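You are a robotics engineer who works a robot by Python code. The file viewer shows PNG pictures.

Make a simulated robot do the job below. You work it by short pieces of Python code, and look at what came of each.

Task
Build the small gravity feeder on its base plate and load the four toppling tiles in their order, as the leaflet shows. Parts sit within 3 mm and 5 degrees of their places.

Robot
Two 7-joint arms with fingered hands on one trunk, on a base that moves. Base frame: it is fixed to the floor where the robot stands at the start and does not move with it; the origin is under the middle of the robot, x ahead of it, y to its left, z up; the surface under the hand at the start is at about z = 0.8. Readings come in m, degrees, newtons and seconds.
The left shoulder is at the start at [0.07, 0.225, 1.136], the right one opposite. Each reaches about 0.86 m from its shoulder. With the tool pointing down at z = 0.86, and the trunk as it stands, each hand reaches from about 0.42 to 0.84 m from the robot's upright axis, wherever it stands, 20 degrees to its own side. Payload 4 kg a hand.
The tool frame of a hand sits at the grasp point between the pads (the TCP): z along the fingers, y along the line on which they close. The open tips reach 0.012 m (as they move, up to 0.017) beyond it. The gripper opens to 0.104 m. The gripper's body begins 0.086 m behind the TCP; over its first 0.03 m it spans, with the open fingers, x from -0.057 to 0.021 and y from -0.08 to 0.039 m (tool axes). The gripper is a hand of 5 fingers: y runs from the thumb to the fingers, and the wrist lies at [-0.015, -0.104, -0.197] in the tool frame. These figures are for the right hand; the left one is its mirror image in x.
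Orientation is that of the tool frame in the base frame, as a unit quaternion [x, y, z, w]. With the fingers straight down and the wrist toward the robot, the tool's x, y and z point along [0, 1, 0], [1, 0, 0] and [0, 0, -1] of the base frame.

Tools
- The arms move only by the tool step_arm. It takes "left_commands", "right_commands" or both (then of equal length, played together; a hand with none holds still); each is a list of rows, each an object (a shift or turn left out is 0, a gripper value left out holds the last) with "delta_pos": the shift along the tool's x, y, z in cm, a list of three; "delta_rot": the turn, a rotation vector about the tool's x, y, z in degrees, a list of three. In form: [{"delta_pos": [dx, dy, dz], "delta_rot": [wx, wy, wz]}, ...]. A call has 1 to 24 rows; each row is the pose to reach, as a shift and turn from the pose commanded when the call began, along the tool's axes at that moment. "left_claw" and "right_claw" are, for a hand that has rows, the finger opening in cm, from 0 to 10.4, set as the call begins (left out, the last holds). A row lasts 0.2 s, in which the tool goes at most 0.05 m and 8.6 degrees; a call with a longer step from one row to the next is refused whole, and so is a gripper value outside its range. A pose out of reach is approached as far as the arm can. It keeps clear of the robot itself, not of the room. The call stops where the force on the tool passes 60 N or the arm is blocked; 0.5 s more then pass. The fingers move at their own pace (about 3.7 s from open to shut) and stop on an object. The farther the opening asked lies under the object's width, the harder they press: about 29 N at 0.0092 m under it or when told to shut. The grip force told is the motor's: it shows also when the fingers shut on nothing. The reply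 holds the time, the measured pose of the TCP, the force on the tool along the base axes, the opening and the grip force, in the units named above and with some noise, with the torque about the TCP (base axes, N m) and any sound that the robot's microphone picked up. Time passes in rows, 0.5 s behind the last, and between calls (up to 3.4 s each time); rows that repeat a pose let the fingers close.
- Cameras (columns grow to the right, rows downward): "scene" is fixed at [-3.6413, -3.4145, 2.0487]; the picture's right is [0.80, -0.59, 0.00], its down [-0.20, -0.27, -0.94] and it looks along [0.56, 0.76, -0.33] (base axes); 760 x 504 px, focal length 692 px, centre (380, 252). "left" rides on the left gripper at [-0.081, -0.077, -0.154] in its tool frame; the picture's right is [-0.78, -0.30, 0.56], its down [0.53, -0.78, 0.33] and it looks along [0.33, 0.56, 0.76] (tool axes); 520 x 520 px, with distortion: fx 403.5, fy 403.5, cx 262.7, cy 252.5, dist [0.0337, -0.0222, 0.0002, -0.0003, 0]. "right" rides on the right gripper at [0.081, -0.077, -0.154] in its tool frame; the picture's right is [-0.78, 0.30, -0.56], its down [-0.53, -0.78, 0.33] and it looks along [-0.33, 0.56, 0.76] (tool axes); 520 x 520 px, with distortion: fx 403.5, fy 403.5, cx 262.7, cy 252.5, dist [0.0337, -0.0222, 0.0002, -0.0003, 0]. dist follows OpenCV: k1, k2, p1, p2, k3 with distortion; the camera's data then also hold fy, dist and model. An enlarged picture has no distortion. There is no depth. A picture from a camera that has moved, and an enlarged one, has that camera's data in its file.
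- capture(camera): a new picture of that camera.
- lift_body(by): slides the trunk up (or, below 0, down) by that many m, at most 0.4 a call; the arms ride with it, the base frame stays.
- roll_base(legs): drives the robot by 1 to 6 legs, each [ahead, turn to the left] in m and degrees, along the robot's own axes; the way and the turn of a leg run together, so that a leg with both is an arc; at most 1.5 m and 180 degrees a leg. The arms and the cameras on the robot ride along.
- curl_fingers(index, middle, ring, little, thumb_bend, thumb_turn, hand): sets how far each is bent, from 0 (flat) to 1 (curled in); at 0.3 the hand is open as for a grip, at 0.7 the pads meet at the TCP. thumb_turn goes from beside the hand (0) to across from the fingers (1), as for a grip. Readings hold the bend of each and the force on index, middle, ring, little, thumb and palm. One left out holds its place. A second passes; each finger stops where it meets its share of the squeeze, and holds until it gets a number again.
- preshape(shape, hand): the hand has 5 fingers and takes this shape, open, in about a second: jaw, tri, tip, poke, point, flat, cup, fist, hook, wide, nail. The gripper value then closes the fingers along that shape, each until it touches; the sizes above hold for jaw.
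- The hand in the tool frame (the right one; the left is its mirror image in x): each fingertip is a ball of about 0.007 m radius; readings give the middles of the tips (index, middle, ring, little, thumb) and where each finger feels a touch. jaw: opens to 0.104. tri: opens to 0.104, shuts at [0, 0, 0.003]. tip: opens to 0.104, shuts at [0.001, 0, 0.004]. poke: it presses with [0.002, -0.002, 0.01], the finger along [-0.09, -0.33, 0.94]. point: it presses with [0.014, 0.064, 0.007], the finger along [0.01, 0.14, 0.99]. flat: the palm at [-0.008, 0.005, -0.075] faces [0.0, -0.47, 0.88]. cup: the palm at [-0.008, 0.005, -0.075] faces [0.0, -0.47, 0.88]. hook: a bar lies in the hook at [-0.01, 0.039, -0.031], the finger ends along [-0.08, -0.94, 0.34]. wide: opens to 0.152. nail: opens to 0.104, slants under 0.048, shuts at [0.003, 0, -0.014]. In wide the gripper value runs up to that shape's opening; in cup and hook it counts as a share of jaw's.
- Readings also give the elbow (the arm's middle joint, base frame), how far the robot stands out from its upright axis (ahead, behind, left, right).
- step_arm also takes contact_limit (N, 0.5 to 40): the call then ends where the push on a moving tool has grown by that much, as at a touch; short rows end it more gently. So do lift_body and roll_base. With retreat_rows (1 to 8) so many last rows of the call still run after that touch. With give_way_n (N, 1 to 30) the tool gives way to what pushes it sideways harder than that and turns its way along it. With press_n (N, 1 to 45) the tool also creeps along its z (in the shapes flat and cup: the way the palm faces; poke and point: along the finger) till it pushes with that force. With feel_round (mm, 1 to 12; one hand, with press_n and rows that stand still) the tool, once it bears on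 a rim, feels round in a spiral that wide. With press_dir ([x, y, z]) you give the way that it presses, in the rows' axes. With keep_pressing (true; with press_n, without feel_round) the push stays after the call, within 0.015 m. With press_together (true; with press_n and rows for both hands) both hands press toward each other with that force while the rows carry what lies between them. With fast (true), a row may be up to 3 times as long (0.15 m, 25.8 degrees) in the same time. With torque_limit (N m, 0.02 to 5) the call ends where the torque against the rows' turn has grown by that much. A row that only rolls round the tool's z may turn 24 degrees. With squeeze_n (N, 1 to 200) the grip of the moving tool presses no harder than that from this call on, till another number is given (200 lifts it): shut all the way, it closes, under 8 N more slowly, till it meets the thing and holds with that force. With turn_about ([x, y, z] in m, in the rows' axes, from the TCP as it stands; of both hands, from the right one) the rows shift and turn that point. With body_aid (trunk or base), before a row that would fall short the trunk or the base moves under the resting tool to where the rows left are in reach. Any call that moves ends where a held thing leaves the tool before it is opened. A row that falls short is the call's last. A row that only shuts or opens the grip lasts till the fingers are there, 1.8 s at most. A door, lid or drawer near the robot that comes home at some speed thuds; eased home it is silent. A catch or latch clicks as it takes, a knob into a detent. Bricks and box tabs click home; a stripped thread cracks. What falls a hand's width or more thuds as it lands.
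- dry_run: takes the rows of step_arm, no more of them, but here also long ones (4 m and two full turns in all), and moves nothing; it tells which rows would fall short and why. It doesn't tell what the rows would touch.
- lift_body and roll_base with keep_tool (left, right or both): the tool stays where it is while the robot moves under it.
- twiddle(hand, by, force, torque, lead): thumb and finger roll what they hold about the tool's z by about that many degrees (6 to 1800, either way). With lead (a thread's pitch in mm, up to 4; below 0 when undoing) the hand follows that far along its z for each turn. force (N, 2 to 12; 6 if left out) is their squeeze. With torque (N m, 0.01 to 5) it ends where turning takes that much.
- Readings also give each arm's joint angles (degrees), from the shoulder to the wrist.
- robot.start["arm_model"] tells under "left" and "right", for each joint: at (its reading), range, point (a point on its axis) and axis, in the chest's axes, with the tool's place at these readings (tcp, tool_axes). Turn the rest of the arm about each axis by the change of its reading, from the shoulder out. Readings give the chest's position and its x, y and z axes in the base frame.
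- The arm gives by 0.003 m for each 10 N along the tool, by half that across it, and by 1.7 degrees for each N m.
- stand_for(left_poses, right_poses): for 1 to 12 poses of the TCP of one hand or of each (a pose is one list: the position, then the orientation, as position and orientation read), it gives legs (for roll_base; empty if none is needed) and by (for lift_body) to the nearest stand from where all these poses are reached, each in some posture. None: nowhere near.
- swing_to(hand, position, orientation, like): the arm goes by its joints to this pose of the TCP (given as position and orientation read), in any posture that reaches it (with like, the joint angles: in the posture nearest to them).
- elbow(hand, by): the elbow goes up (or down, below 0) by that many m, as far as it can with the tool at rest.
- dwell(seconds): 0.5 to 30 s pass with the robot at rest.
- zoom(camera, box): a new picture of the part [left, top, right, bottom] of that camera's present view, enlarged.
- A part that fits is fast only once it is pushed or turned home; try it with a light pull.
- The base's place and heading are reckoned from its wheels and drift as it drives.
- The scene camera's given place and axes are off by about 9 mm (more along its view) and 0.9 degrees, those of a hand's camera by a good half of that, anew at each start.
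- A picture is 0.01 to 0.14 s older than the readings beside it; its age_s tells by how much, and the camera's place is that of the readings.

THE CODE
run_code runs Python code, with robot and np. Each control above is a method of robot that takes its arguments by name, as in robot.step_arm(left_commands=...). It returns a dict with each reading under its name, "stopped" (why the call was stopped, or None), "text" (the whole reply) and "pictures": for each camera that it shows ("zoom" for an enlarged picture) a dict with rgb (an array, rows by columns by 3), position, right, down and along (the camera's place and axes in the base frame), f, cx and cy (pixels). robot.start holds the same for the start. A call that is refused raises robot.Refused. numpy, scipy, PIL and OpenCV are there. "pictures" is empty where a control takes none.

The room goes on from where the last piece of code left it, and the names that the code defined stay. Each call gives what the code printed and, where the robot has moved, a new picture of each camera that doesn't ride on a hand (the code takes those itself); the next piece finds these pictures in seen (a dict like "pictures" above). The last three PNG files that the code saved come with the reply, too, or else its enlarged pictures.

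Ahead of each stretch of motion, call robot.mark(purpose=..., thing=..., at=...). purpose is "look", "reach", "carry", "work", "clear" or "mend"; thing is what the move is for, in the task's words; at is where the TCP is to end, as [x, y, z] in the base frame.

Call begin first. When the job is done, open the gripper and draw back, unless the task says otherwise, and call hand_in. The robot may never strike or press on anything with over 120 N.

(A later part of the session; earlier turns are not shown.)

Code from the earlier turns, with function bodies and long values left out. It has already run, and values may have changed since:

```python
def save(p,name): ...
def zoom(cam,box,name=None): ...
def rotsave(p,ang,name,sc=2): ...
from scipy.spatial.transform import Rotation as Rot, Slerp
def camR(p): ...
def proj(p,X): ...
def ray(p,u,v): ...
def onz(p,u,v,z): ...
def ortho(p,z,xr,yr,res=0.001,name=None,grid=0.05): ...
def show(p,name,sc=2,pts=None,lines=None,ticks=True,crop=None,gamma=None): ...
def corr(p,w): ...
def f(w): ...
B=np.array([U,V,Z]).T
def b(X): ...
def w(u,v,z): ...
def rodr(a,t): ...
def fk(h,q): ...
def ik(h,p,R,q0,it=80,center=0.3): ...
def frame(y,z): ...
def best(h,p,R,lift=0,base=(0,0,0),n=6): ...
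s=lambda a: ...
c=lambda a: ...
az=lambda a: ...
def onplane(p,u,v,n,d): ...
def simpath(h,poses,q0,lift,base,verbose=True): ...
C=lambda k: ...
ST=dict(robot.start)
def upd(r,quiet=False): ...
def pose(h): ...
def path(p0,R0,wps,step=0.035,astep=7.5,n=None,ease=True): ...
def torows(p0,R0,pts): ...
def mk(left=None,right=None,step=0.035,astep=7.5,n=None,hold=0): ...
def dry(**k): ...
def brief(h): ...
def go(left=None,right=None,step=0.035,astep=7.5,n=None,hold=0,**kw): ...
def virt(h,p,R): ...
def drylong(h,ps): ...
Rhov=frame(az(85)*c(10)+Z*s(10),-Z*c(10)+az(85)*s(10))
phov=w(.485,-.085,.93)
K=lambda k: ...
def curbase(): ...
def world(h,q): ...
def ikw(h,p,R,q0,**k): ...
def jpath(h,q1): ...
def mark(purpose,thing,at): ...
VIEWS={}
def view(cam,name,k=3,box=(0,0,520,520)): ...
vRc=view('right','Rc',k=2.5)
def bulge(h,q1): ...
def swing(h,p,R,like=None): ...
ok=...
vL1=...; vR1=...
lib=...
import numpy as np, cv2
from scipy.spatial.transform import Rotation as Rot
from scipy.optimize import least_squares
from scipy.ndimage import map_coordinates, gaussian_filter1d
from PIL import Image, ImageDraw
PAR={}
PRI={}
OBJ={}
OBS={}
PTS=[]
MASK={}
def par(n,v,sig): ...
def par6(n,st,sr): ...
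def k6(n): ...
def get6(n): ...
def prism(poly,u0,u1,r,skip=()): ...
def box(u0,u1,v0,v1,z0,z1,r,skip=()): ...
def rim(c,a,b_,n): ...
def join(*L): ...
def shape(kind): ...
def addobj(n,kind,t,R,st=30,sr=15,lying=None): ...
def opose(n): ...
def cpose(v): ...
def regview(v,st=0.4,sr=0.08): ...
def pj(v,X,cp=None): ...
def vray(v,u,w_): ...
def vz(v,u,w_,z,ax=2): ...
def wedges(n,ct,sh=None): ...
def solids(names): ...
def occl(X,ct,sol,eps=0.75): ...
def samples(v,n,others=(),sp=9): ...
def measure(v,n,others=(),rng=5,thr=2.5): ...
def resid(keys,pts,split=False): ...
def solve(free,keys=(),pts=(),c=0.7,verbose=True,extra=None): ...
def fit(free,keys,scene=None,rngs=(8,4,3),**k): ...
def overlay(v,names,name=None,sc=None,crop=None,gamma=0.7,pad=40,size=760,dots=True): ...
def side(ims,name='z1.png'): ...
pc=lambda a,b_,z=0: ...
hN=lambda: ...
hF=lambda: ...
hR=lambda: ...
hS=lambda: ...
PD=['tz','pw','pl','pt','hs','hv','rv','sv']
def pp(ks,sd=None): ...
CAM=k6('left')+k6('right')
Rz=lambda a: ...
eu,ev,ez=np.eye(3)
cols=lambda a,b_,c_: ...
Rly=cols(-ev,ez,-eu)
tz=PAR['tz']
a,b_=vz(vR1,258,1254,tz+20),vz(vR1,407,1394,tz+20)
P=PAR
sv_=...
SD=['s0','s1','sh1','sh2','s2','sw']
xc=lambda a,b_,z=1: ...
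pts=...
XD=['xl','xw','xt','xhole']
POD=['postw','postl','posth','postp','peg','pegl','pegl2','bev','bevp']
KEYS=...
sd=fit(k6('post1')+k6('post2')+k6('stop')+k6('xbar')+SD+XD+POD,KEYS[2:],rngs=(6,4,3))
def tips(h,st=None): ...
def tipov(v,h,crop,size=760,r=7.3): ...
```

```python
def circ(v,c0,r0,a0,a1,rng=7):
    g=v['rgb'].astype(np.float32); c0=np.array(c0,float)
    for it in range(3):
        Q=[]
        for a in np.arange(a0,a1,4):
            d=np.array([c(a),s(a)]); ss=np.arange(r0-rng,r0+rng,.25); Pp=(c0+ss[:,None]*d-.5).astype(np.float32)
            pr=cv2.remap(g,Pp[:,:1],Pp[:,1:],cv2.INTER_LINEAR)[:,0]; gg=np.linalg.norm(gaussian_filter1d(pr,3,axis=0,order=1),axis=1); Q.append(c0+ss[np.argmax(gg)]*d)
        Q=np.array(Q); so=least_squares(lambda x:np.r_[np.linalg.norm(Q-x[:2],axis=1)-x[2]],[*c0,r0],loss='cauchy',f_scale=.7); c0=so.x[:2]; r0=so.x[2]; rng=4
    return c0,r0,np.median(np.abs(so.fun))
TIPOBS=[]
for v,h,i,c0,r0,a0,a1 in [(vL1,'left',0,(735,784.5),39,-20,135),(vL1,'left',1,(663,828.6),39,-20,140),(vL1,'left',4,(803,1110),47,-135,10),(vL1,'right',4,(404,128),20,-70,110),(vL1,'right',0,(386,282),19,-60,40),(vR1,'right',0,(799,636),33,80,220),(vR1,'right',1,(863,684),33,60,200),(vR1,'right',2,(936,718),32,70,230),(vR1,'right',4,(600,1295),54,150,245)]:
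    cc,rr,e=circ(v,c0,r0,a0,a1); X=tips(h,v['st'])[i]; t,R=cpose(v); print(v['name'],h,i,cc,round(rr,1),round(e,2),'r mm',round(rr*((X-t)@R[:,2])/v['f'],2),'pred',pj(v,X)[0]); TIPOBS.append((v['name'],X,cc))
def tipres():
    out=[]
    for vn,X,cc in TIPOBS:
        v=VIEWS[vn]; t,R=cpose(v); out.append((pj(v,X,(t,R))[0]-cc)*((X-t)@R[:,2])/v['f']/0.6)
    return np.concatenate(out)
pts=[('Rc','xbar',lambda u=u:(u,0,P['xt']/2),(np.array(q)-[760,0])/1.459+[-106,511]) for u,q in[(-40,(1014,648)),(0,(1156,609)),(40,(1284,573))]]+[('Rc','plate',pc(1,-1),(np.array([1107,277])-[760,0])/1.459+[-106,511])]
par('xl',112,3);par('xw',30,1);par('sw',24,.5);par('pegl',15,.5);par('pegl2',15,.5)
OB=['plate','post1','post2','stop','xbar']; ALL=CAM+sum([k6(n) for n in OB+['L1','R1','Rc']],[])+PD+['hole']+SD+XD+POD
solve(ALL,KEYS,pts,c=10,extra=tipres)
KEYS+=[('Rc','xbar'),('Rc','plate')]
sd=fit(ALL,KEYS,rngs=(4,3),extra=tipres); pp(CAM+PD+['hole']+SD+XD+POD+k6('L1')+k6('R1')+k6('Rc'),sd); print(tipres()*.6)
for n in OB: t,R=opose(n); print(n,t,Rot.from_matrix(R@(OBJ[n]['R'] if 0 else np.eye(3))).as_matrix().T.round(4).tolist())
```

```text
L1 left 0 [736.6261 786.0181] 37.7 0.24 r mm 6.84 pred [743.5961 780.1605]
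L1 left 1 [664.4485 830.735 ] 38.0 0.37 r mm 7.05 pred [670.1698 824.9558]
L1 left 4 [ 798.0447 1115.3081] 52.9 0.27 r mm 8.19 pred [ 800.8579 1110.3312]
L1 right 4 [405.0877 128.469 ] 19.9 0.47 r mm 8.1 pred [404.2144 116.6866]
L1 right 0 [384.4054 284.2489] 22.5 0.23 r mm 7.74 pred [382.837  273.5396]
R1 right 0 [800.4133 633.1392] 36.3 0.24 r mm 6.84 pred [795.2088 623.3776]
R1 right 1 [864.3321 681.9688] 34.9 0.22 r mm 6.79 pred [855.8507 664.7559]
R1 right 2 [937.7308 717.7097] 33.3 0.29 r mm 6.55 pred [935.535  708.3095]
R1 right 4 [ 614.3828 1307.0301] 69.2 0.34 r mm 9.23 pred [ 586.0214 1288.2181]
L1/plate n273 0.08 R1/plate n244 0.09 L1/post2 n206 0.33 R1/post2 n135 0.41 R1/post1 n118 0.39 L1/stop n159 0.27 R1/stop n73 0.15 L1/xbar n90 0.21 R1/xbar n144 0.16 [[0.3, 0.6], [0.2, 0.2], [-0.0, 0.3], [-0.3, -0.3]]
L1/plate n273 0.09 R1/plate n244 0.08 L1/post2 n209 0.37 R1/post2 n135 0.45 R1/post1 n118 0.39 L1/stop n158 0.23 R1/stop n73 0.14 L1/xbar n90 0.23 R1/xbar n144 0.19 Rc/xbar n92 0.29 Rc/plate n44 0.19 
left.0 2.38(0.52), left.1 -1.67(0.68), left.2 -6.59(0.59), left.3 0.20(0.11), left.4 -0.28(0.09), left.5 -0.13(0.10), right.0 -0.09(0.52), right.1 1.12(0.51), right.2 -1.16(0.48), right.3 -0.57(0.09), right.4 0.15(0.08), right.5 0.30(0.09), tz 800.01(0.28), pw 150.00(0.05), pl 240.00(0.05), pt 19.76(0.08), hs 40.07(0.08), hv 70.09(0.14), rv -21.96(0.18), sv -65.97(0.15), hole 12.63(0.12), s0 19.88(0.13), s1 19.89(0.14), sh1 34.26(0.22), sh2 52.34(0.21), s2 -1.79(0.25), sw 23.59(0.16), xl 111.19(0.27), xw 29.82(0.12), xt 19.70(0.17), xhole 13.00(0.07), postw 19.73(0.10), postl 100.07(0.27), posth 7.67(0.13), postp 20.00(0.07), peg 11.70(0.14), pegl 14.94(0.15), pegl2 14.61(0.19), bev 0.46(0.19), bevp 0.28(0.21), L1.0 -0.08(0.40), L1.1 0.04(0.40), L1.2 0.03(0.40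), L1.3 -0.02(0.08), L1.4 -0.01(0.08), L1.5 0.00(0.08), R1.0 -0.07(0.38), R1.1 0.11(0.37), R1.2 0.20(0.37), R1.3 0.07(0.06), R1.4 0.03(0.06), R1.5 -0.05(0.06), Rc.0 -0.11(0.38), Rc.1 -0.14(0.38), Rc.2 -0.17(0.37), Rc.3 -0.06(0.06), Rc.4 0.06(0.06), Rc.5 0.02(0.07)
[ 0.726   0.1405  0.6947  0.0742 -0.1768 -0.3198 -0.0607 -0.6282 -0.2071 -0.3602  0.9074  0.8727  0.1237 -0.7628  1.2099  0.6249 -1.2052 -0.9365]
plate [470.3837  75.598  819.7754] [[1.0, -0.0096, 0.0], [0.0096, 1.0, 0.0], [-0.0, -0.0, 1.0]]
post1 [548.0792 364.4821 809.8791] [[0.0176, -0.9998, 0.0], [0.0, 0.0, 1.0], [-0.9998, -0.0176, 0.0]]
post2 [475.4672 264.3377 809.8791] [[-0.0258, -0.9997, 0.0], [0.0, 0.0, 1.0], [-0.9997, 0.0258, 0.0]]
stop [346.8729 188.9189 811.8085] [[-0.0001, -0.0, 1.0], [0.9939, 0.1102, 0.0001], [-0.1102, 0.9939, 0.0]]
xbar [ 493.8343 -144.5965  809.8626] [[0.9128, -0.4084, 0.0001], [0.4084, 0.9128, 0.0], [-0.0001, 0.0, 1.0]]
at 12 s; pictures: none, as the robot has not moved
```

```python
def W(Xmm): return B@np.array(Xmm)/1000
def tool(h,st=None):
    st=st or ST; return 1000*b(st[h+'_position']),B.T@Rot.from_quat(st[h+'_orientation']).as_matrix()
def T(t,R): return (W(t),B@R)
def postgrasp(n,tilt=20):
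    t,R=opose(n); top=R[:,2]; Rg=frame(R[:,0],-top*s(tilt)-ez*c(tilt)); p=t+top*21.2; p[2]=816; return p,Rg
brief('left')
pg,Rg=postgrasp('post2')
mark('reach','first post',W(pg))
r=go(left=[T(pg-Rg[:,2]*30,Rg),T(pg,Rg)],step=0.022,left_claw=3.6)
print(ST['left_fingertips'])
vL2=view('left','L2',k=2.85,box=(173,0,520,520)); regview(vL2)
vR2=view('right','R2',k=2.85,box=(120,0,303,183)); regview(vR2)
side([overlay(vL2,['post2','plate','stop'],crop=(400,200,1482,1282)),overlay(vR2,['post2','plate'],crop=(342,0,862,520))])
```

```text
left t 12.4 pos(b) [0.4188 0.2696 0.9294] F(b) [-0.9  0.8  0. ] T [-0.01 -0.01 -0.03] w 0.0452 grip 0.0 ff [0.0, 0.1, 0.1, 0.0, 0.0, 0.1] 
  q [13.0, 82.9, -44.3, 127.7, 87.6, -30.3, -70.3] elbow [0.129 0.561 1.226] chest z 1.275
left t 14.3 pos(b) [0.4551 0.2646 0.8176] F(b) [-0.2  0.2  0.3] T [-0.    0.01  0.01] w 0.0343 grip 0.1 ff [0.1, 0.1, 0.1, 0.0, 0.1, 0.0] 
  q [15.1, 63.0, -48.5, 105.6, 88.2, -38.3, -83.9] elbow [0.159 0.526 1.121] chest z 1.275
  err mm [ 0.9 -0.3  1.6] deg [ 0.   -0.4  -0.06]
left joints allow a turn about the tool's z of: [200.0, -110.0]
[[-0.0084, 0.026, 0.0036], [0.0091, 0.0248, 0.004], [0.0253, -0.0065, -0.0554], [0.0373, -0.0088, -0.0626], [0.0005, -0.0256, 0.0032]]
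at 14 s; pictures: scene, z1.png
```

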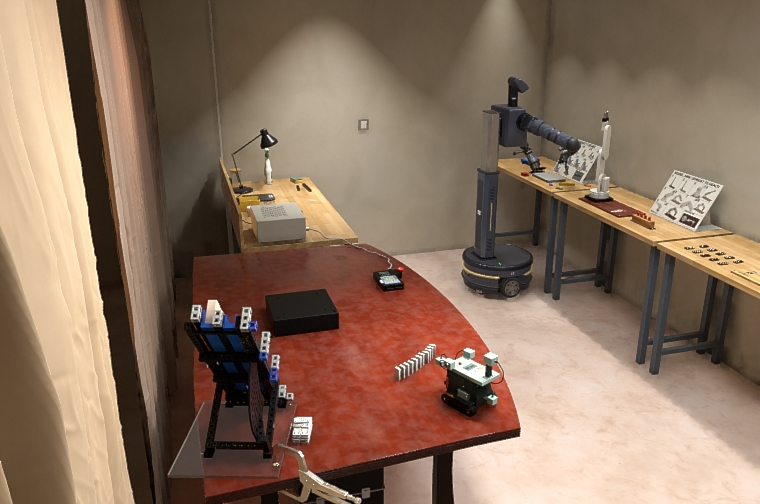

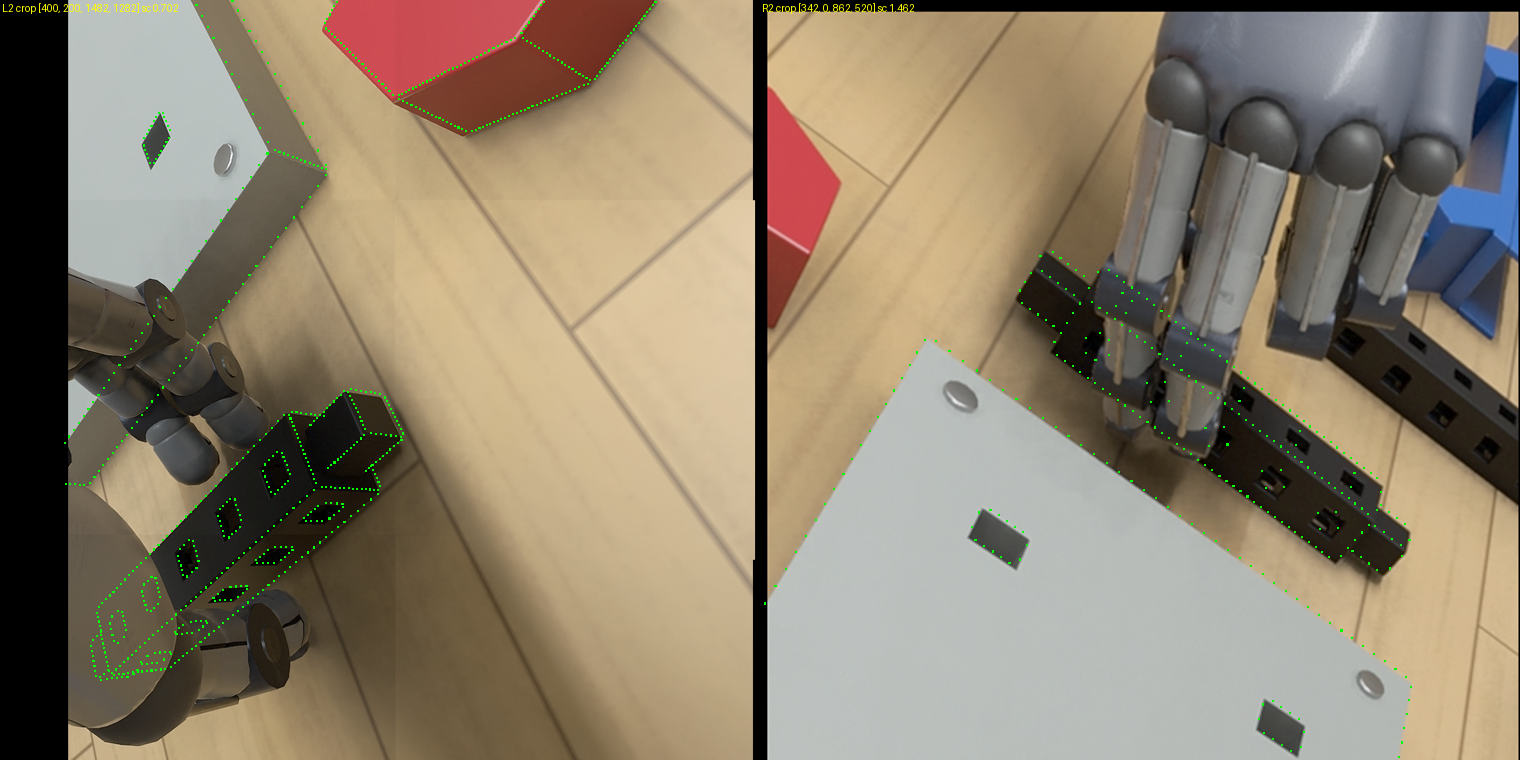

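```python
r=go(left=[T(pg,Rg)],hold=5,left_claw=0.9)
print(ST['left_fingertips'],ST.get('left_touch'),[k for k in ST if 'left' in k])
def quick(name='z1.png'):
    side([robot.capture(camera=c_)['pictures'][c_]['rgb'] for c_ in('left','right')],name)
vq=view('left','Lq',k=2.2,box=(170,230,406,466)); regview(vq); overlay(vq,['post2'],'z1.png');
```

```text
left t 15.7 pos(b) [0.4548 0.2656 0.8159] F(b) [ 1.1 -0.7  0.9] T [ 0.02  0.02 -0.01] w 0.0163 grip 17.9 ff [9.0, 8.4, 0.0, 0.0, 16.7, 0.0] 
  q [15.3, 62.8, -48.6, 105.3, 88.1, -38.8, -83.6] elbow [0.16  0.525 1.122] chest z 1.275
  err mm [ 0.5  0.7 -0.1] deg [ 0.13  0.33 -0.14]
left joints allow a turn about the tool's z of: [200.0, -110.0]
[[-0.0088, 0.0151, 0.0043], [0.0084, 0.0152, 0.003], [0.025, -0.007, -0.0625], [0.0362, -0.007, -0.067], [-0.0009, -0.0146, 0.0026]] [[-0.0095, 0.0115, 0.0041], [0.0078, 0.0098, 0.0033], None, None, [0.0003, -0.0098, 0.0025]] ['left_position', 'left_orientation', 'left_force', 'left_wrist_torque', 'left_width', 'left_grip_force', 'left_shape', 'left_bend', 'left_finger forces', 'left_fingertips', 'left_joint angles', 'left_elbow', 'trunk travel left (down, up)', "left joints allow a turn about the tool's z of", 'left_mean force', 'left_touch']
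at 16 s; pictures: scene, z1.png
```

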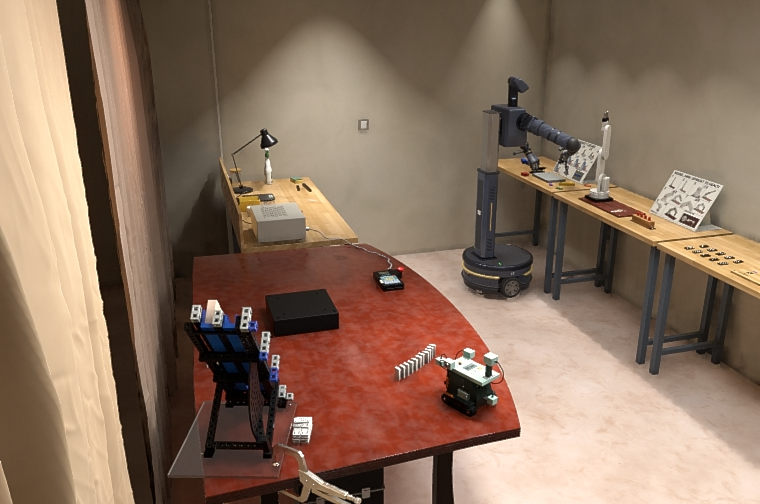

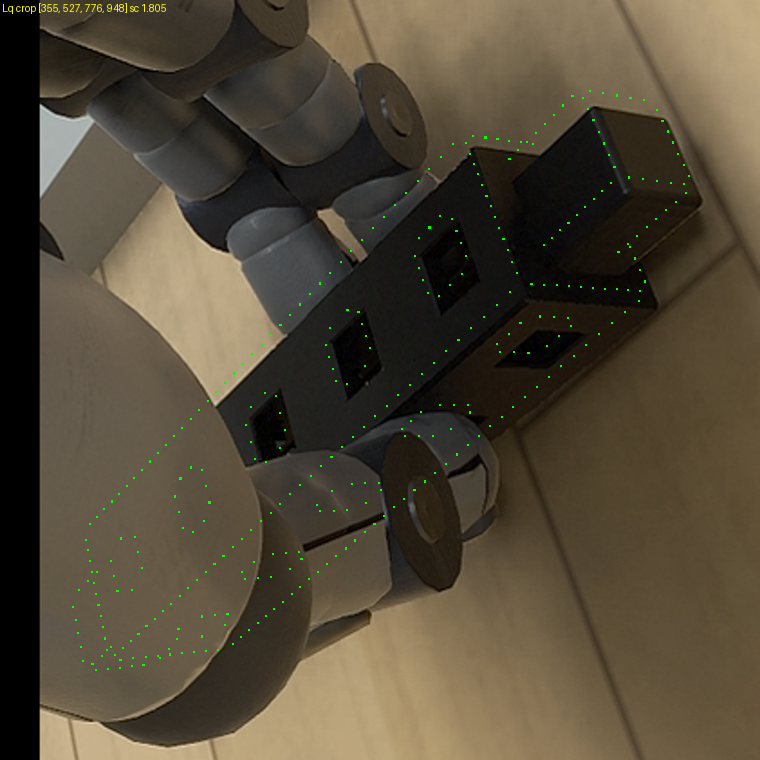

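```python
HELD={}
def hold(h,n,st=None):
    tt,Rt=tool(h,st); t,R=opose(n); HELD[h]=(n,Rt.T@(t-tt),Rt.T@R)
def toolfor(h,t,R):
    n,a,Ra=HELD[h]; Rt=R@Ra.T; return t-Rt@a,Rt
def heldpose(h,tR=None):
    n,a,Ra=HELD[h]; tt,Rt=tR or tool(h); return tt+Rt@a,Rt@Ra
def onplate(x):
    t,R=opose('plate'); return t+R@np.array(x,float)
RP=lambda:opose('plate')[1]
def lowpath(h,wps,**k):
    E=shape(OBJ[HELD[h][0]]['kind'])[0]; Vx=np.r_[E[:,:3],E[:,3:6]]; out=[]
    for p,R in path(*pose(h),wps,**k):
        t,Ro=heldpose(h,(1000*b(p),B.T@R)); X=Vx@Ro.T+t; out.append(X[np.argmin(X[:,2])].round().astype(int).tolist())
    print(out)
hold('left','post2')
tF=onplate(hF())+ez*50
ph,Rh=toolfor('left',tF+ez*24,RP()); p0,R0_=tool('left')
mid=lambda Ra,Rb,t:Slerp([0,1],Rot.from_matrix([Ra,Rb]))(t).as_matrix()
wps=[T(p0+ez*35,R0_),T((p0+ph)/2*[1,1,0]+ez*925,mid(R0_,Rh,.5)),T(ph+ez*15,Rh),T(ph,Rh)]
lowpath('left',wps); r=dry(left=wps)
if r['text'].startswith('every'):
    mark('carry','first post',W(ph-ez*24)); go(left=wps,hold=1)
    addobj('post2','post',*heldpose('left'),st=5,sr=5)
    vL3=view('left','L3',k=2.85); regview(vL3)
    vR3=view('right','R3',k=2.85,box=(0,0,357,357)); regview(vR3)
    side([overlay(vL3,['post2','plate'],crop=(0,0,1482,1482)),overlay(vR3,['post2','plate'],crop=(400,0,1020,620))])
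```

```text
[[526, 273, 820], [525, 274, 840], [524, 275, 849], [524, 273, 856], [523, 268, 861], [539, 262, 864], [538, 255, 865], [537, 246, 864], [535, 238, 861], [532, 230, 857], [529, 220, 853], [527, 209, 850], [524, 196, 847], [521, 183, 845], [518, 170, 844], [515, 158, 843], [511, 148, 843], [506, 140, 844], [505, 140, 829]]
[19] every row is in reach
left fingertips at the last pose, as now bent (base frame): [[0.543, -0.044, 0.921], [0.546, -0.038, 0.906], [0.549, 0.034, 0.912], [0.552, 0.042, 0.903], [0.517, -0.029, 0.913]]
left t 20.0 pos(b) [0.511  0.1511 0.9141] F(b) [-0.9 -0.   0.6] T [-0.01 -0.01 -0.01] w 0.0171 grip 16.9 ff [7.1, 7.6, 0.0, 0.0, 15.0, 0.1] 
  q [8.9, 52.1, -41.5, 100.4, 136.8, -18.0, -18.6] elbow [0.154 0.493 1.067] chest z 1.2756
  err mm [ 0.6 -0.2 -0.4] deg [ 0.04 -0.2   0.39]
left joints allow a turn about the tool's z of: [160.0, -10.0]
at 20 s; pictures: scene, z1.png
```

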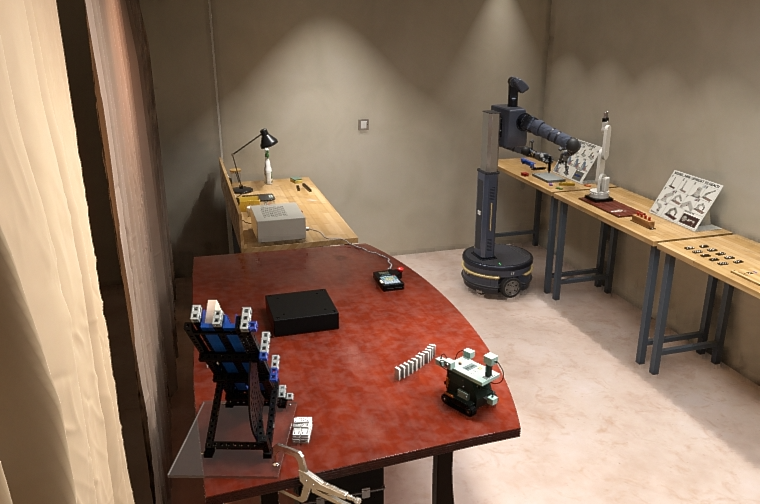

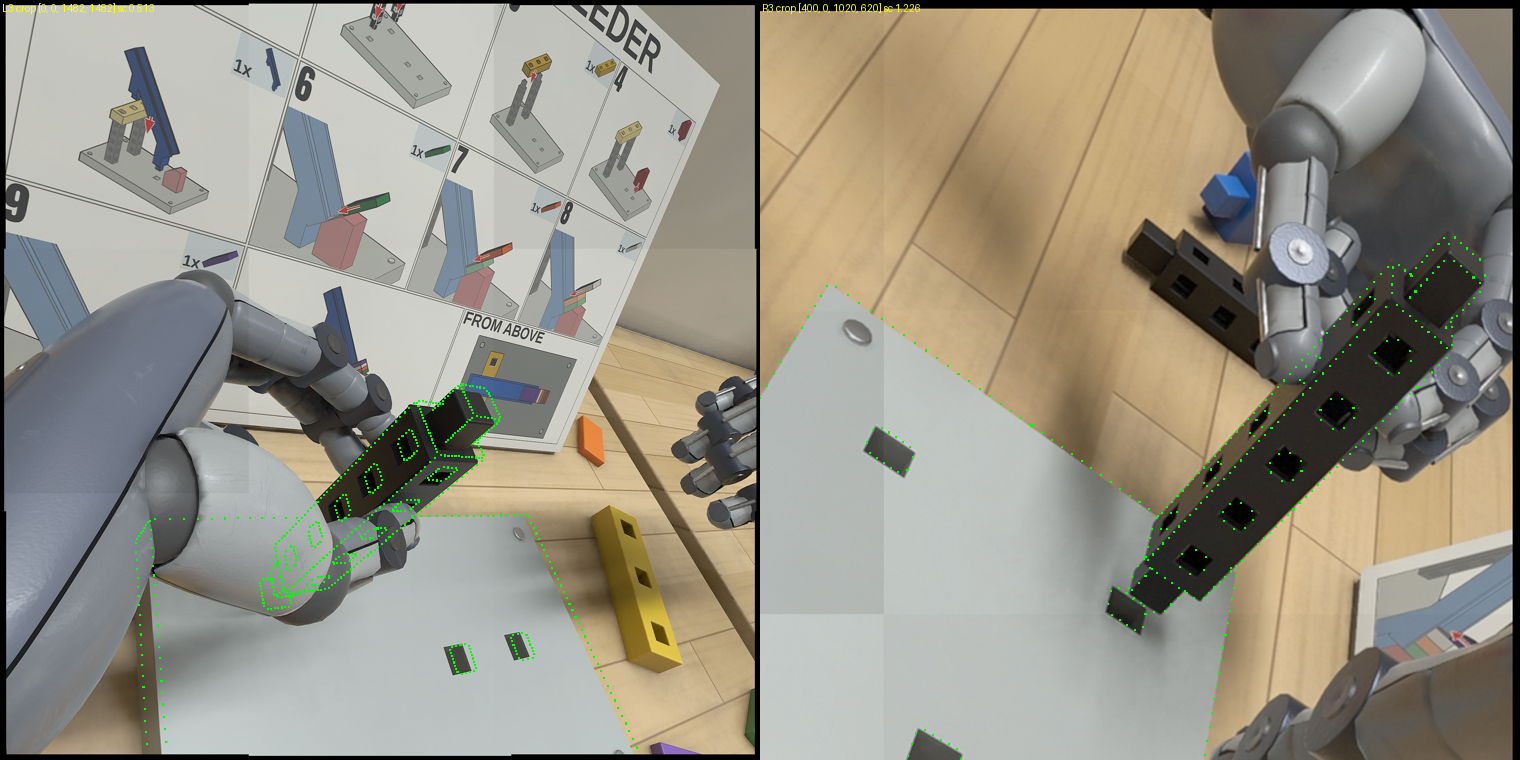

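```python
MASK['L3']=[np.array([(0,415),(120,295),(200,260),(245,292),(350,325),(396,383),(394,420),(319,495),(337,519),(400,502),(424,512),(424,553),(353,599),(333,626),(268,629),(160,580),(104,652),(24,760),(0,760)])/0.513]
MASK['L2']=[np.array([(0,240),(170,270),(245,345),(275,420),(150,553),(180,608),(290,585),(315,620),(290,690),(210,715),(160,750),(0,760)])/0.702+[400,200]]
dp=lambda q,sc,o=(0,0),off=0:(np.array(q)-[off,0])/sc+o
pts=[('L3','plate',hR,dp((457,659),.513)),('L3','plate',hS,dp((517,646),.513)),('L3','plate',pc(1,-1),dp((526,515),.513))]
K0=[k for k in KEYS if k[1]!='post2']
solve(CAM+k6('plate')+k6('L3')+['tz']+k6('stop')+k6('xbar')+k6('post1'),K0,pts,c=10,extra=tipres)
KEYS=K0+[('L3','plate'),('L2','plate'),('L2','stop'),('L3','xbar'),('R3','plate')]
ALL=CAM+sum([k6(n) for n in ['plate','post1','stop','xbar','L1','R1','Rc','L2','L3','R3']],[])+PD+['hole']+SD+XD
sd=fit(ALL,KEYS,rngs=(6,3),extra=tipres); pp(CAM+['tz']+k6('L1')+k6('L2')+k6('L3')+k6('R1')+k6('R3')); print(tipres()*.6, opose('plate')[0])
pts=[('R3','post2',(0,-10,z),dp(q,1.226,(400,0),760)) for z,q in [(40,(1390,356)),(20,(1336,412)),(0,(1285,465)),(-20,(1238,514)),(-40,(1193,561))]]
solve(k6('post2'),pts=pts,c=10)
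sd=fit(k6('post2'),[('L3','post2'),('R3','post2')],rngs=(10,5,3,3)); pp(k6('post2'),sd)
def rel(n,t0,R0,pts_):
    t,R=opose(n); print(n,'rot err deg',np.degrees(Rot.from_matrix(R@R0.T).as_rotvec()).round(2),*[('at',x,(t+R@np.array(x)-t0-R0@np.array(x)).round(2)) for x in pts_])
tF=onplate(hF())+ez*50; rel('post2',tF,RP(),[(0,0,-65),(0,0,20)])
side([overlay(vL3,['post2','plate'],crop=(560,720,1160,1320)),overlay(vR3,['post2','plate'],crop=(640,160,1020,540))])
```

```text
L1/plate n273 0.07 R1/plate n244 0.08 R1/post1 n118 0.39 L1/stop n158 0.26 R1/stop n73 0.15 L1/xbar n90 0.21 R1/xbar n144 0.18 Rc/xbar n92 0.32 Rc/plate n44 0.18 [[2.6, -0.3], [2.0, 0.2], [-3.7, 0.5]]
L1/plate n273 0.05 R1/plate n244 0.08 R1/post1 n118 0.38 L1/stop n158 0.24 R1/stop n73 0.16 L1/xbar n90 0.22 R1/xbar n144 0.20 Rc/xbar n92 0.31 Rc/plate n44 0.23 L3/plate n102 0.10 L2/plate n111 0.11 L2/stop n151 0.25 L3/xbar n149 0.18 R3/plate n230 0.05 
left.0 3.16, left.1 -2.78, left.2 -7.78, left.3 0.06, left.4 -0.20, left.5 -0.23, right.0 0.25, right.1 1.29, right.2 -0.87, right.3 -0.46, right.4 0.07, right.5 0.21, tz 799.80, L1.0 0.58, L1.1 -0.31, L1.2 0.17, L1.3 -0.04, L1.4 -0.06, L1.5 0.01, L2.0 -0.42, L2.1 0.31, L2.2 0.16, L2.3 -0.05, L2.4 -0.05, L2.5 -0.05, L3.0 -0.05, L3.1 -0.24, L3.2 0.27, L3.3 -0.10, L3.4 0.04, L3.5 -0.07, R1.0 -0.04, R1.1 0.10, R1.2 0.17, R1.3 0.04, R1.4 0.03, R1.5 -0.04, R3.0 -0.01, R3.1 -0.02, R3.2 0.05, R3.3 0.02, R3.4 -0.00, R3.5 -0.01
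[ 0.3656  0.4956  0.3638  0.3662 -0.6394 -0.1138 -0.1939 -1.1941 -0.3617 -0.5979  0.9552  0.9833  0.1881 -0.6069  1.29    0.8259 -1.5002 -0.7471] [470.1194  75.8418 819.5569]
 [[0.4, -0.5], [-0.3, 0.4], [-0.2, 0.3], [-0.4, 0.4], [0.4, -0.5]]
L3/post2 n157 0.34 R3/post2 n171 0.26 
post2.0 -0.93(0.04), post2.1 0.85(0.07), post2.2 0.41(0.07), post2.3 -0.35(0.11), post2.4 -0.29(0.05), post2.5 -0.08(0.26)
post2 rot err deg [-0.3  -0.48  0.15] ('at', (0, 0, -65), array([ 0.73, -0.03, 24.26])) ('at', (0, 0, 20), array([ 0.02,  0.42, 24.26]))
at 20 s; pictures: z1.png
```

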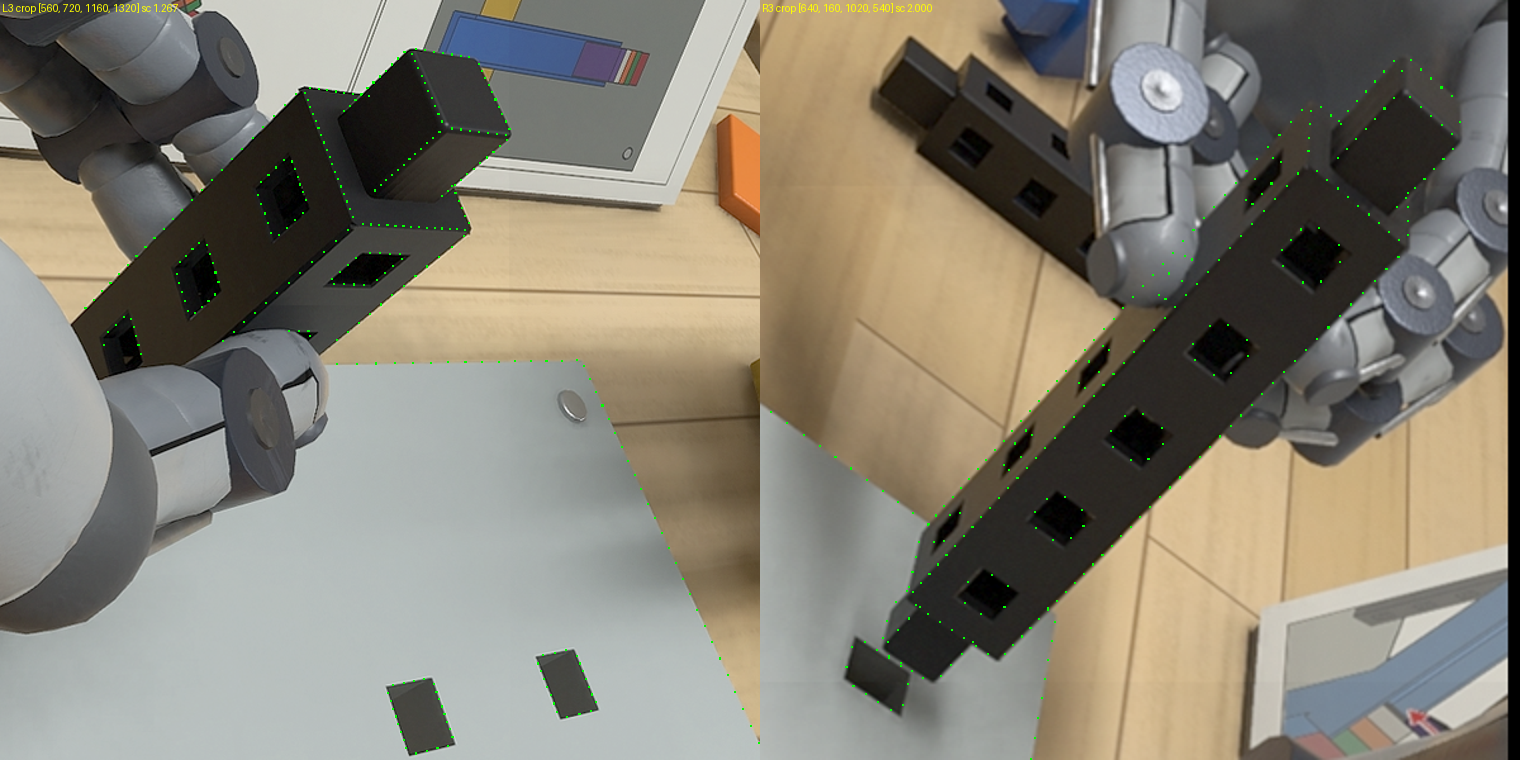

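```python
def holdv(h,n,v):
    """in-hand pose relative to the last reading, so that moves are true relative moves"""
    hold(h,n)
hold('left','post2')
go(left=[T(*toolfor('left',tF+ez*16.8,RP()))],n=3)
cnt=[10]
def track(h,n,lbox,rbox,lmask=None,rmask=None,lref=('plate',),rref=('plate',),scene=(),rngs=(8,4,3),k=2.85):
    cnt[0]+=1; vs=[]; keys=[]
    addobj(n,OBJ[n]['kind'],*(heldpose(h) if h else opose(n)),st=4,sr=4)
    for cam,bx,mk_,ref in(('left',lbox,lmask,lref),('right',rbox,rmask,rref)):
        if bx is None: vs.append(None); continue
        v=view(cam,cam[0].upper()+str(cnt[0]),k=k,box=bx); regview(v,st=.6,sr=.12); vs.append(v)
        if mk_ is not None: MASK[v['name']]=mk_
        if ref: fit(k6(v['name']),[(v['name'],x) for x in ref],scene=list({n,*ref,*scene}),rngs=(6,3))
        keys.append((v['name'],n))
    fit(k6(n),keys,scene=list({n,*lref,*rref,*scene}),rngs=rngs)
    return vs
LB,RB=(163,240,520,520),(0,0,357,357)
vl,vr=track('left','post2',LB,RB,MASK['L3'],lref=('plate','xbar'))
rel('post2',tF,RP(),[(0,0,-65),(0,0,20)])
side([overlay(vl,['post2','plate'],crop=(560,720,1160,1320),size=500),overlay(vr,['post2','plate'],crop=(640,380,800,540),size=500)])
```

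```text
left t 21.0 pos(b) [0.512  0.1514 0.9063] F(b) [-1.2  0.2 -0.4] T [ 0.01 -0.01 -0.01] w 0.0164 grip 16.8 ff [6.4, 8.0, 0.0, 0.1, 14.3, 0.0] 
  q [8.8, 51.5, -41.6, 99.4, 136.5, -18.4, -18.8] elbow [0.151 0.488 1.065] chest z 1.2757
  err mm [ 0.9  0.8 -0.4] deg [-0.18  0.13  0.15]
left joints allow a turn about the tool's z of: [160.0, -10.0]
L11/plate n82 0.08 L11/xbar n150 0.17 
R11/plate n224 0.05 
L11/post2 n153 0.36 R11/post2 n165 0.23 
post2 rot err deg [-0.04 -0.09 -0.35] ('at', (0, 0, -65), array([-0.15,  0.2 , 17.26])) ('at', (0, 0, 20), array([-0.28,  0.25, 17.26]))
at 21 s; pictures: scene, z1.png
```

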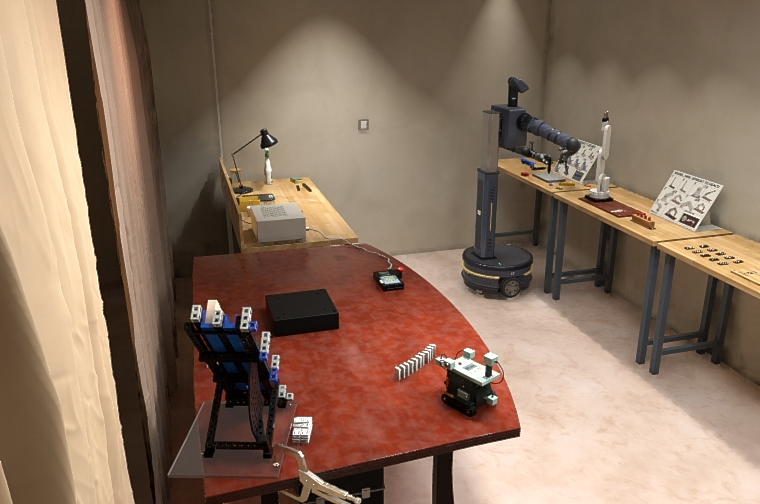

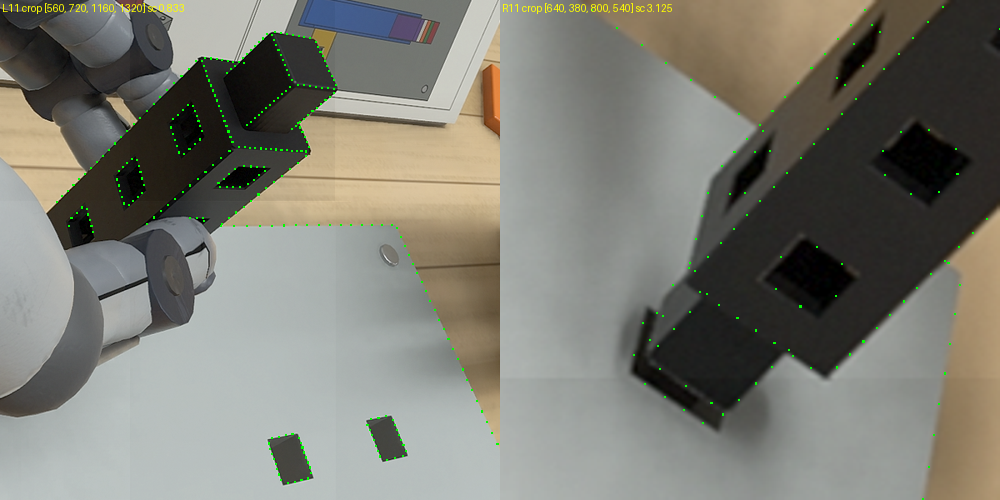

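```python
def shifts(h,ds,**kw):
    p,R=pose(h); r=upd(robot.step_arm(**{h+'_commands':torows(p,R,[(p+W(d),R) for d in ds])},**kw)); brief(h); print('  moved',(1000*b(pose(h)[0]-p)).round(1),'meanF',b(r[h+'_mean force']).round(1) if h+'_mean force' in r else None)
    for l in r['text'].split('\n'):
        if not l.startswith(('left','right','t:','trunk','robot x','stands','chest')): print(l)
    return r
r=shifts('left',[(0.15,-0.2,-d) for d in (1.2,2.5,4,6,9,12,15,17,18.3)],contact_limit=5)
vl,vr=track('left','post2',LB,RB,MASK['L3'],lref=('plate','xbar'))
rel('post2',tF,RP(),[(0,0,-65),(0,0,20)])
side([overlay(vl,['post2','plate'],crop=(560,720,1160,1320),size=500),overlay(vr,['post2','plate'],crop=(640,380,800,540),size=500)])
```

```text
left t 23.1 pos(b) [0.5107 0.1517 0.8885] F(b) [-0.  -0.8  1.7] T [ 0.    0.   -0.01] w 0.0165 grip 16.3 ff [7.0, 7.7, 0.0, 0.0, 14.9, 0.0] 
  q [7.4, 48.7, -40.1, 96.1, 136.3, -20.5, -21.2] elbow [0.149 0.476 1.052] chest z 1.2757
  moved [ -1.3   0.3 -17.8] meanF None
L12/plate n83 0.08 L12/xbar n155 0.17 
R12/plate n220 0.06 
L12/post2 n161 0.34 R12/post2 n152 0.28 
post2 rot err deg [-0.07  0.35 -0.22] ('at', (0, 0, -65), array([ 0.03, -0.22,  0.31])) ('at', (0, 0, 20), array([ 0.54, -0.11,  0.31]))
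at 23 s; pictures: scene, z1.png
```

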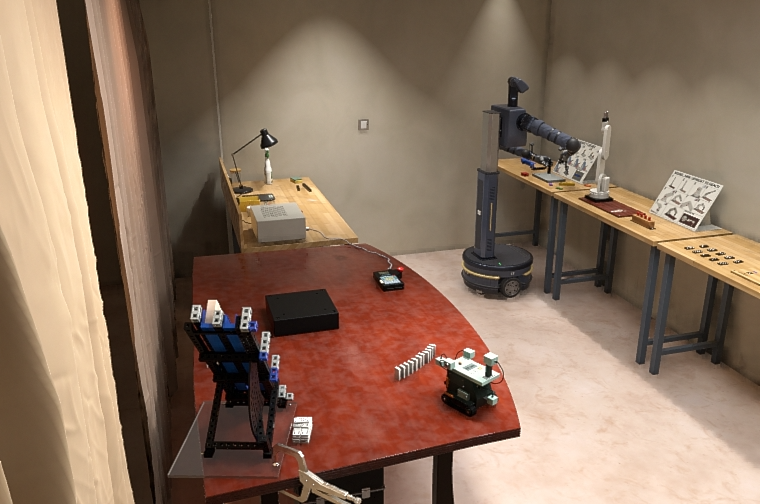

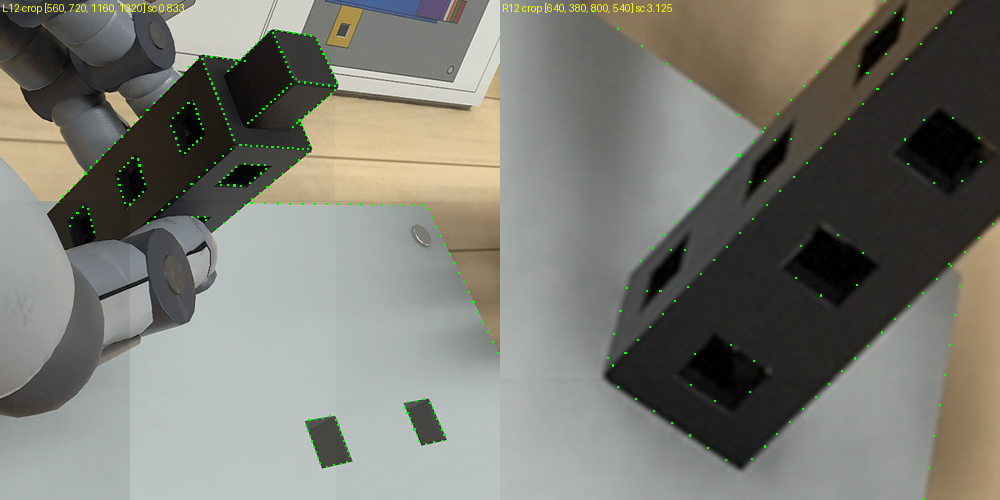

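```python
mark('work','first post',pose('left')[0])
r=shifts('left',[(-0.3,0,-d) for d in (1,2,2.6,2.6,2.6)],contact_limit=12)
print(r['text'])
```

```text
left t 24.5 pos(b) [0.5102 0.1509 0.8881] F(b) [ 1.  -0.3  7.2] T [-0.02 -0.07 -0.01] w 0.0162 grip 23.2 ff [9.9, 11.2, 0.0, 0.0, 20.7, 0.0] 
  q [7.0, 48.4, -39.5, 95.9, 136.4, -20.9, -21.8] elbow [0.149 0.474 1.049] chest z 1.2756
  moved [-0.5 -0.8 -0.4] meanF [ 0.5 -0.5  6.2]
t: 24.5
left_position: [0.531, -0.0327, 0.8881]
left_orientation: [0.671, 0.467, -0.472, 0.33]
left_force: [0.8, -0.6, 7.2]
left_mean force: [0.29, -0.64, 6.15]
left_wrist_torque: [-0.04, -0.06, -0.01]
left_width: 0.0162
left_grip_force: 23.2
left_shape: tri
left_bend: [0.64, 0.65, 1.0, 1.0, 0.63, 1.0]
left_finger forces: [9.9, 11.2, 0.0, 0.0, 20.7, 0.0]
left_fingertips: [[-0.009, 0.0144, 0.0044], [0.01, 0.0147, 0.0027], [0.0258, -0.0034, -0.0656], [0.0369, -0.0045, -0.0714], [-0.0006, -0.0141, 0.0019]]
left_touch: [[-0.009, 0.0097, 0.0039], [0.0102, 0.0105, 0.0027], -, -, [-0.0014, -0.0105, 0.0016]]
left_joint angles: [7.0, 48.4, -39.5, 95.9, 136.4, -20.9, -21.8]
left_elbow: [0.3025, 0.3947, 1.0491]
right_position: [0.4264, -0.2468, 0.9293]
right_orientation: [0.216, 0.972, 0.086, 0.018]
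right_force: [-0.5, -0.1, -0.6]
right_mean force: [-0.05, -0.12, -0.18]
right_wrist_torque: [0.01, -0.01, -0.01]
right_width: 0.1038
right_grip_force: 0.0
right_shape: jaw
right_bend: [0.3, 0.3, 0.3, 0.3, 0.3, 0.97]
right_finger forces: [0.0, 0.0, 0.0, 0.0, 0.1, 0.1]
right_fingertips: [[0.0054, 0.0579, 0.0029], [-0.0102, 0.0593, 0.0038], [-0.0279, 0.0588, -0.0003], [-0.0427, 0.0567, -0.0194], [0.0005, -0.0594, 0.0021]]
right_joint angles: [58.0, 55.1, -81.2, 109.8, 98.6, -40.7, -45.0]
right_elbow: [0.1298, -0.5441, 1.1693]
left joints allow a turn about the tool's z of: [150.0, -20.0]
trunk travel left (down, up): [-0.771, 0.169]
robot x, y, heading: [0.0464, -0.0065, -18.2]
stands out: [0.521, 0.27, 0.543, 0.555]
chest position: [0.0484, -0.0088, 1.2756]
chest axes: [[0.9487, -0.3163, 0.0005], [0.3163, 0.9487, 0.0002], [-0.0005, -0.0001, 1.0]]
at 25 s; pictures: scene
```

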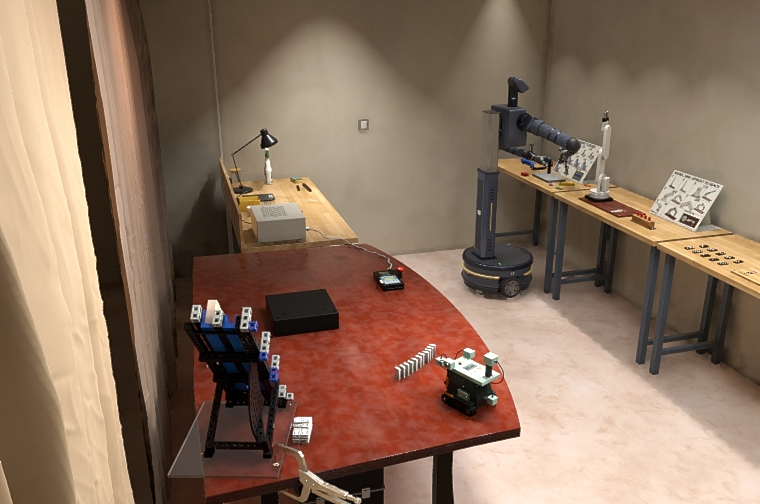

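```python
mark('clear','first post',pose('left')[0]-pose('left')[1][:,2]*0.05)
r=shifts('left',[(0,0,1.5),(0,0,2.5)],left_claw=3.8)
p0,R0_=tool('left'); pg,Rg=postgrasp('post1')
wps=[T(p0-R0_[:,2]*45,R0_),T([515,290,900],mid(R0_,Rg,.55)),T(pg-Rg[:,2]*35,Rg),T(pg+ez*0.5,Rg)]
r=dry(left=wps)
if r['text'].startswith('every') and ST['left_width']>0.026:
    mark('reach','second post',W(pg)); go(left=wps)
    vl=view('left','L4',k=2.85,box=(163,0,520,520)); regview(vl)
    vr=view('right','R4',k=2.85,box=RB); regview(vr)
    side([overlay(vl,['post1','plate','post2'],crop=(400,100,1482,1482)),overlay(vr,['post2','post1','plate'],crop=(400,0,1020,620))])
```

```text
left t 25.4 pos(b) [0.5098 0.1515 0.8872] F(b) [0.2 0.6 0.2] T [0.03 0.   0.02] w 0.0294 grip 0.2 ff [0.1, 0.0, 0.1, 0.1, 0.0, 0.0] 
  q [7.1, 48.7, -39.9, 96.2, 136.2, -20.5, -21.3] elbow [0.147 0.475 1.052] chest z 1.2754
  moved [-0.3  0.6 -0.9] meanF None
[20] every row is in reach
left fingertips at the last pose, as now bent (base frame): [[0.605, 0.14, 0.811], [0.621, 0.134, 0.818], [0.624, 0.167, 0.885], [0.632, 0.164, 0.895], [0.628, 0.185, 0.816]]
left t 30.1 pos(b) [0.5282 0.3632 0.8181] F(b) [ 0.  -0.3  0.2] T [ 0.02 -0.02  0.  ] w 0.0361 grip 0.0 ff [0.0, 0.1, 0.0, 0.0, 0.0, 0.0] 
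  q [17.9, 57.2, -35.5, 83.5, 100.3, -54.2, -102.7] elbow [0.18  0.509 1.105] chest z 1.2767
  err mm [ 2.5 -1.1  1.6] deg [-0.05  0.01 -0.12]
left joints allow a turn about the tool's z of: [180.0, -40.0]
at 30 s; pictures: scene, z1.png
```

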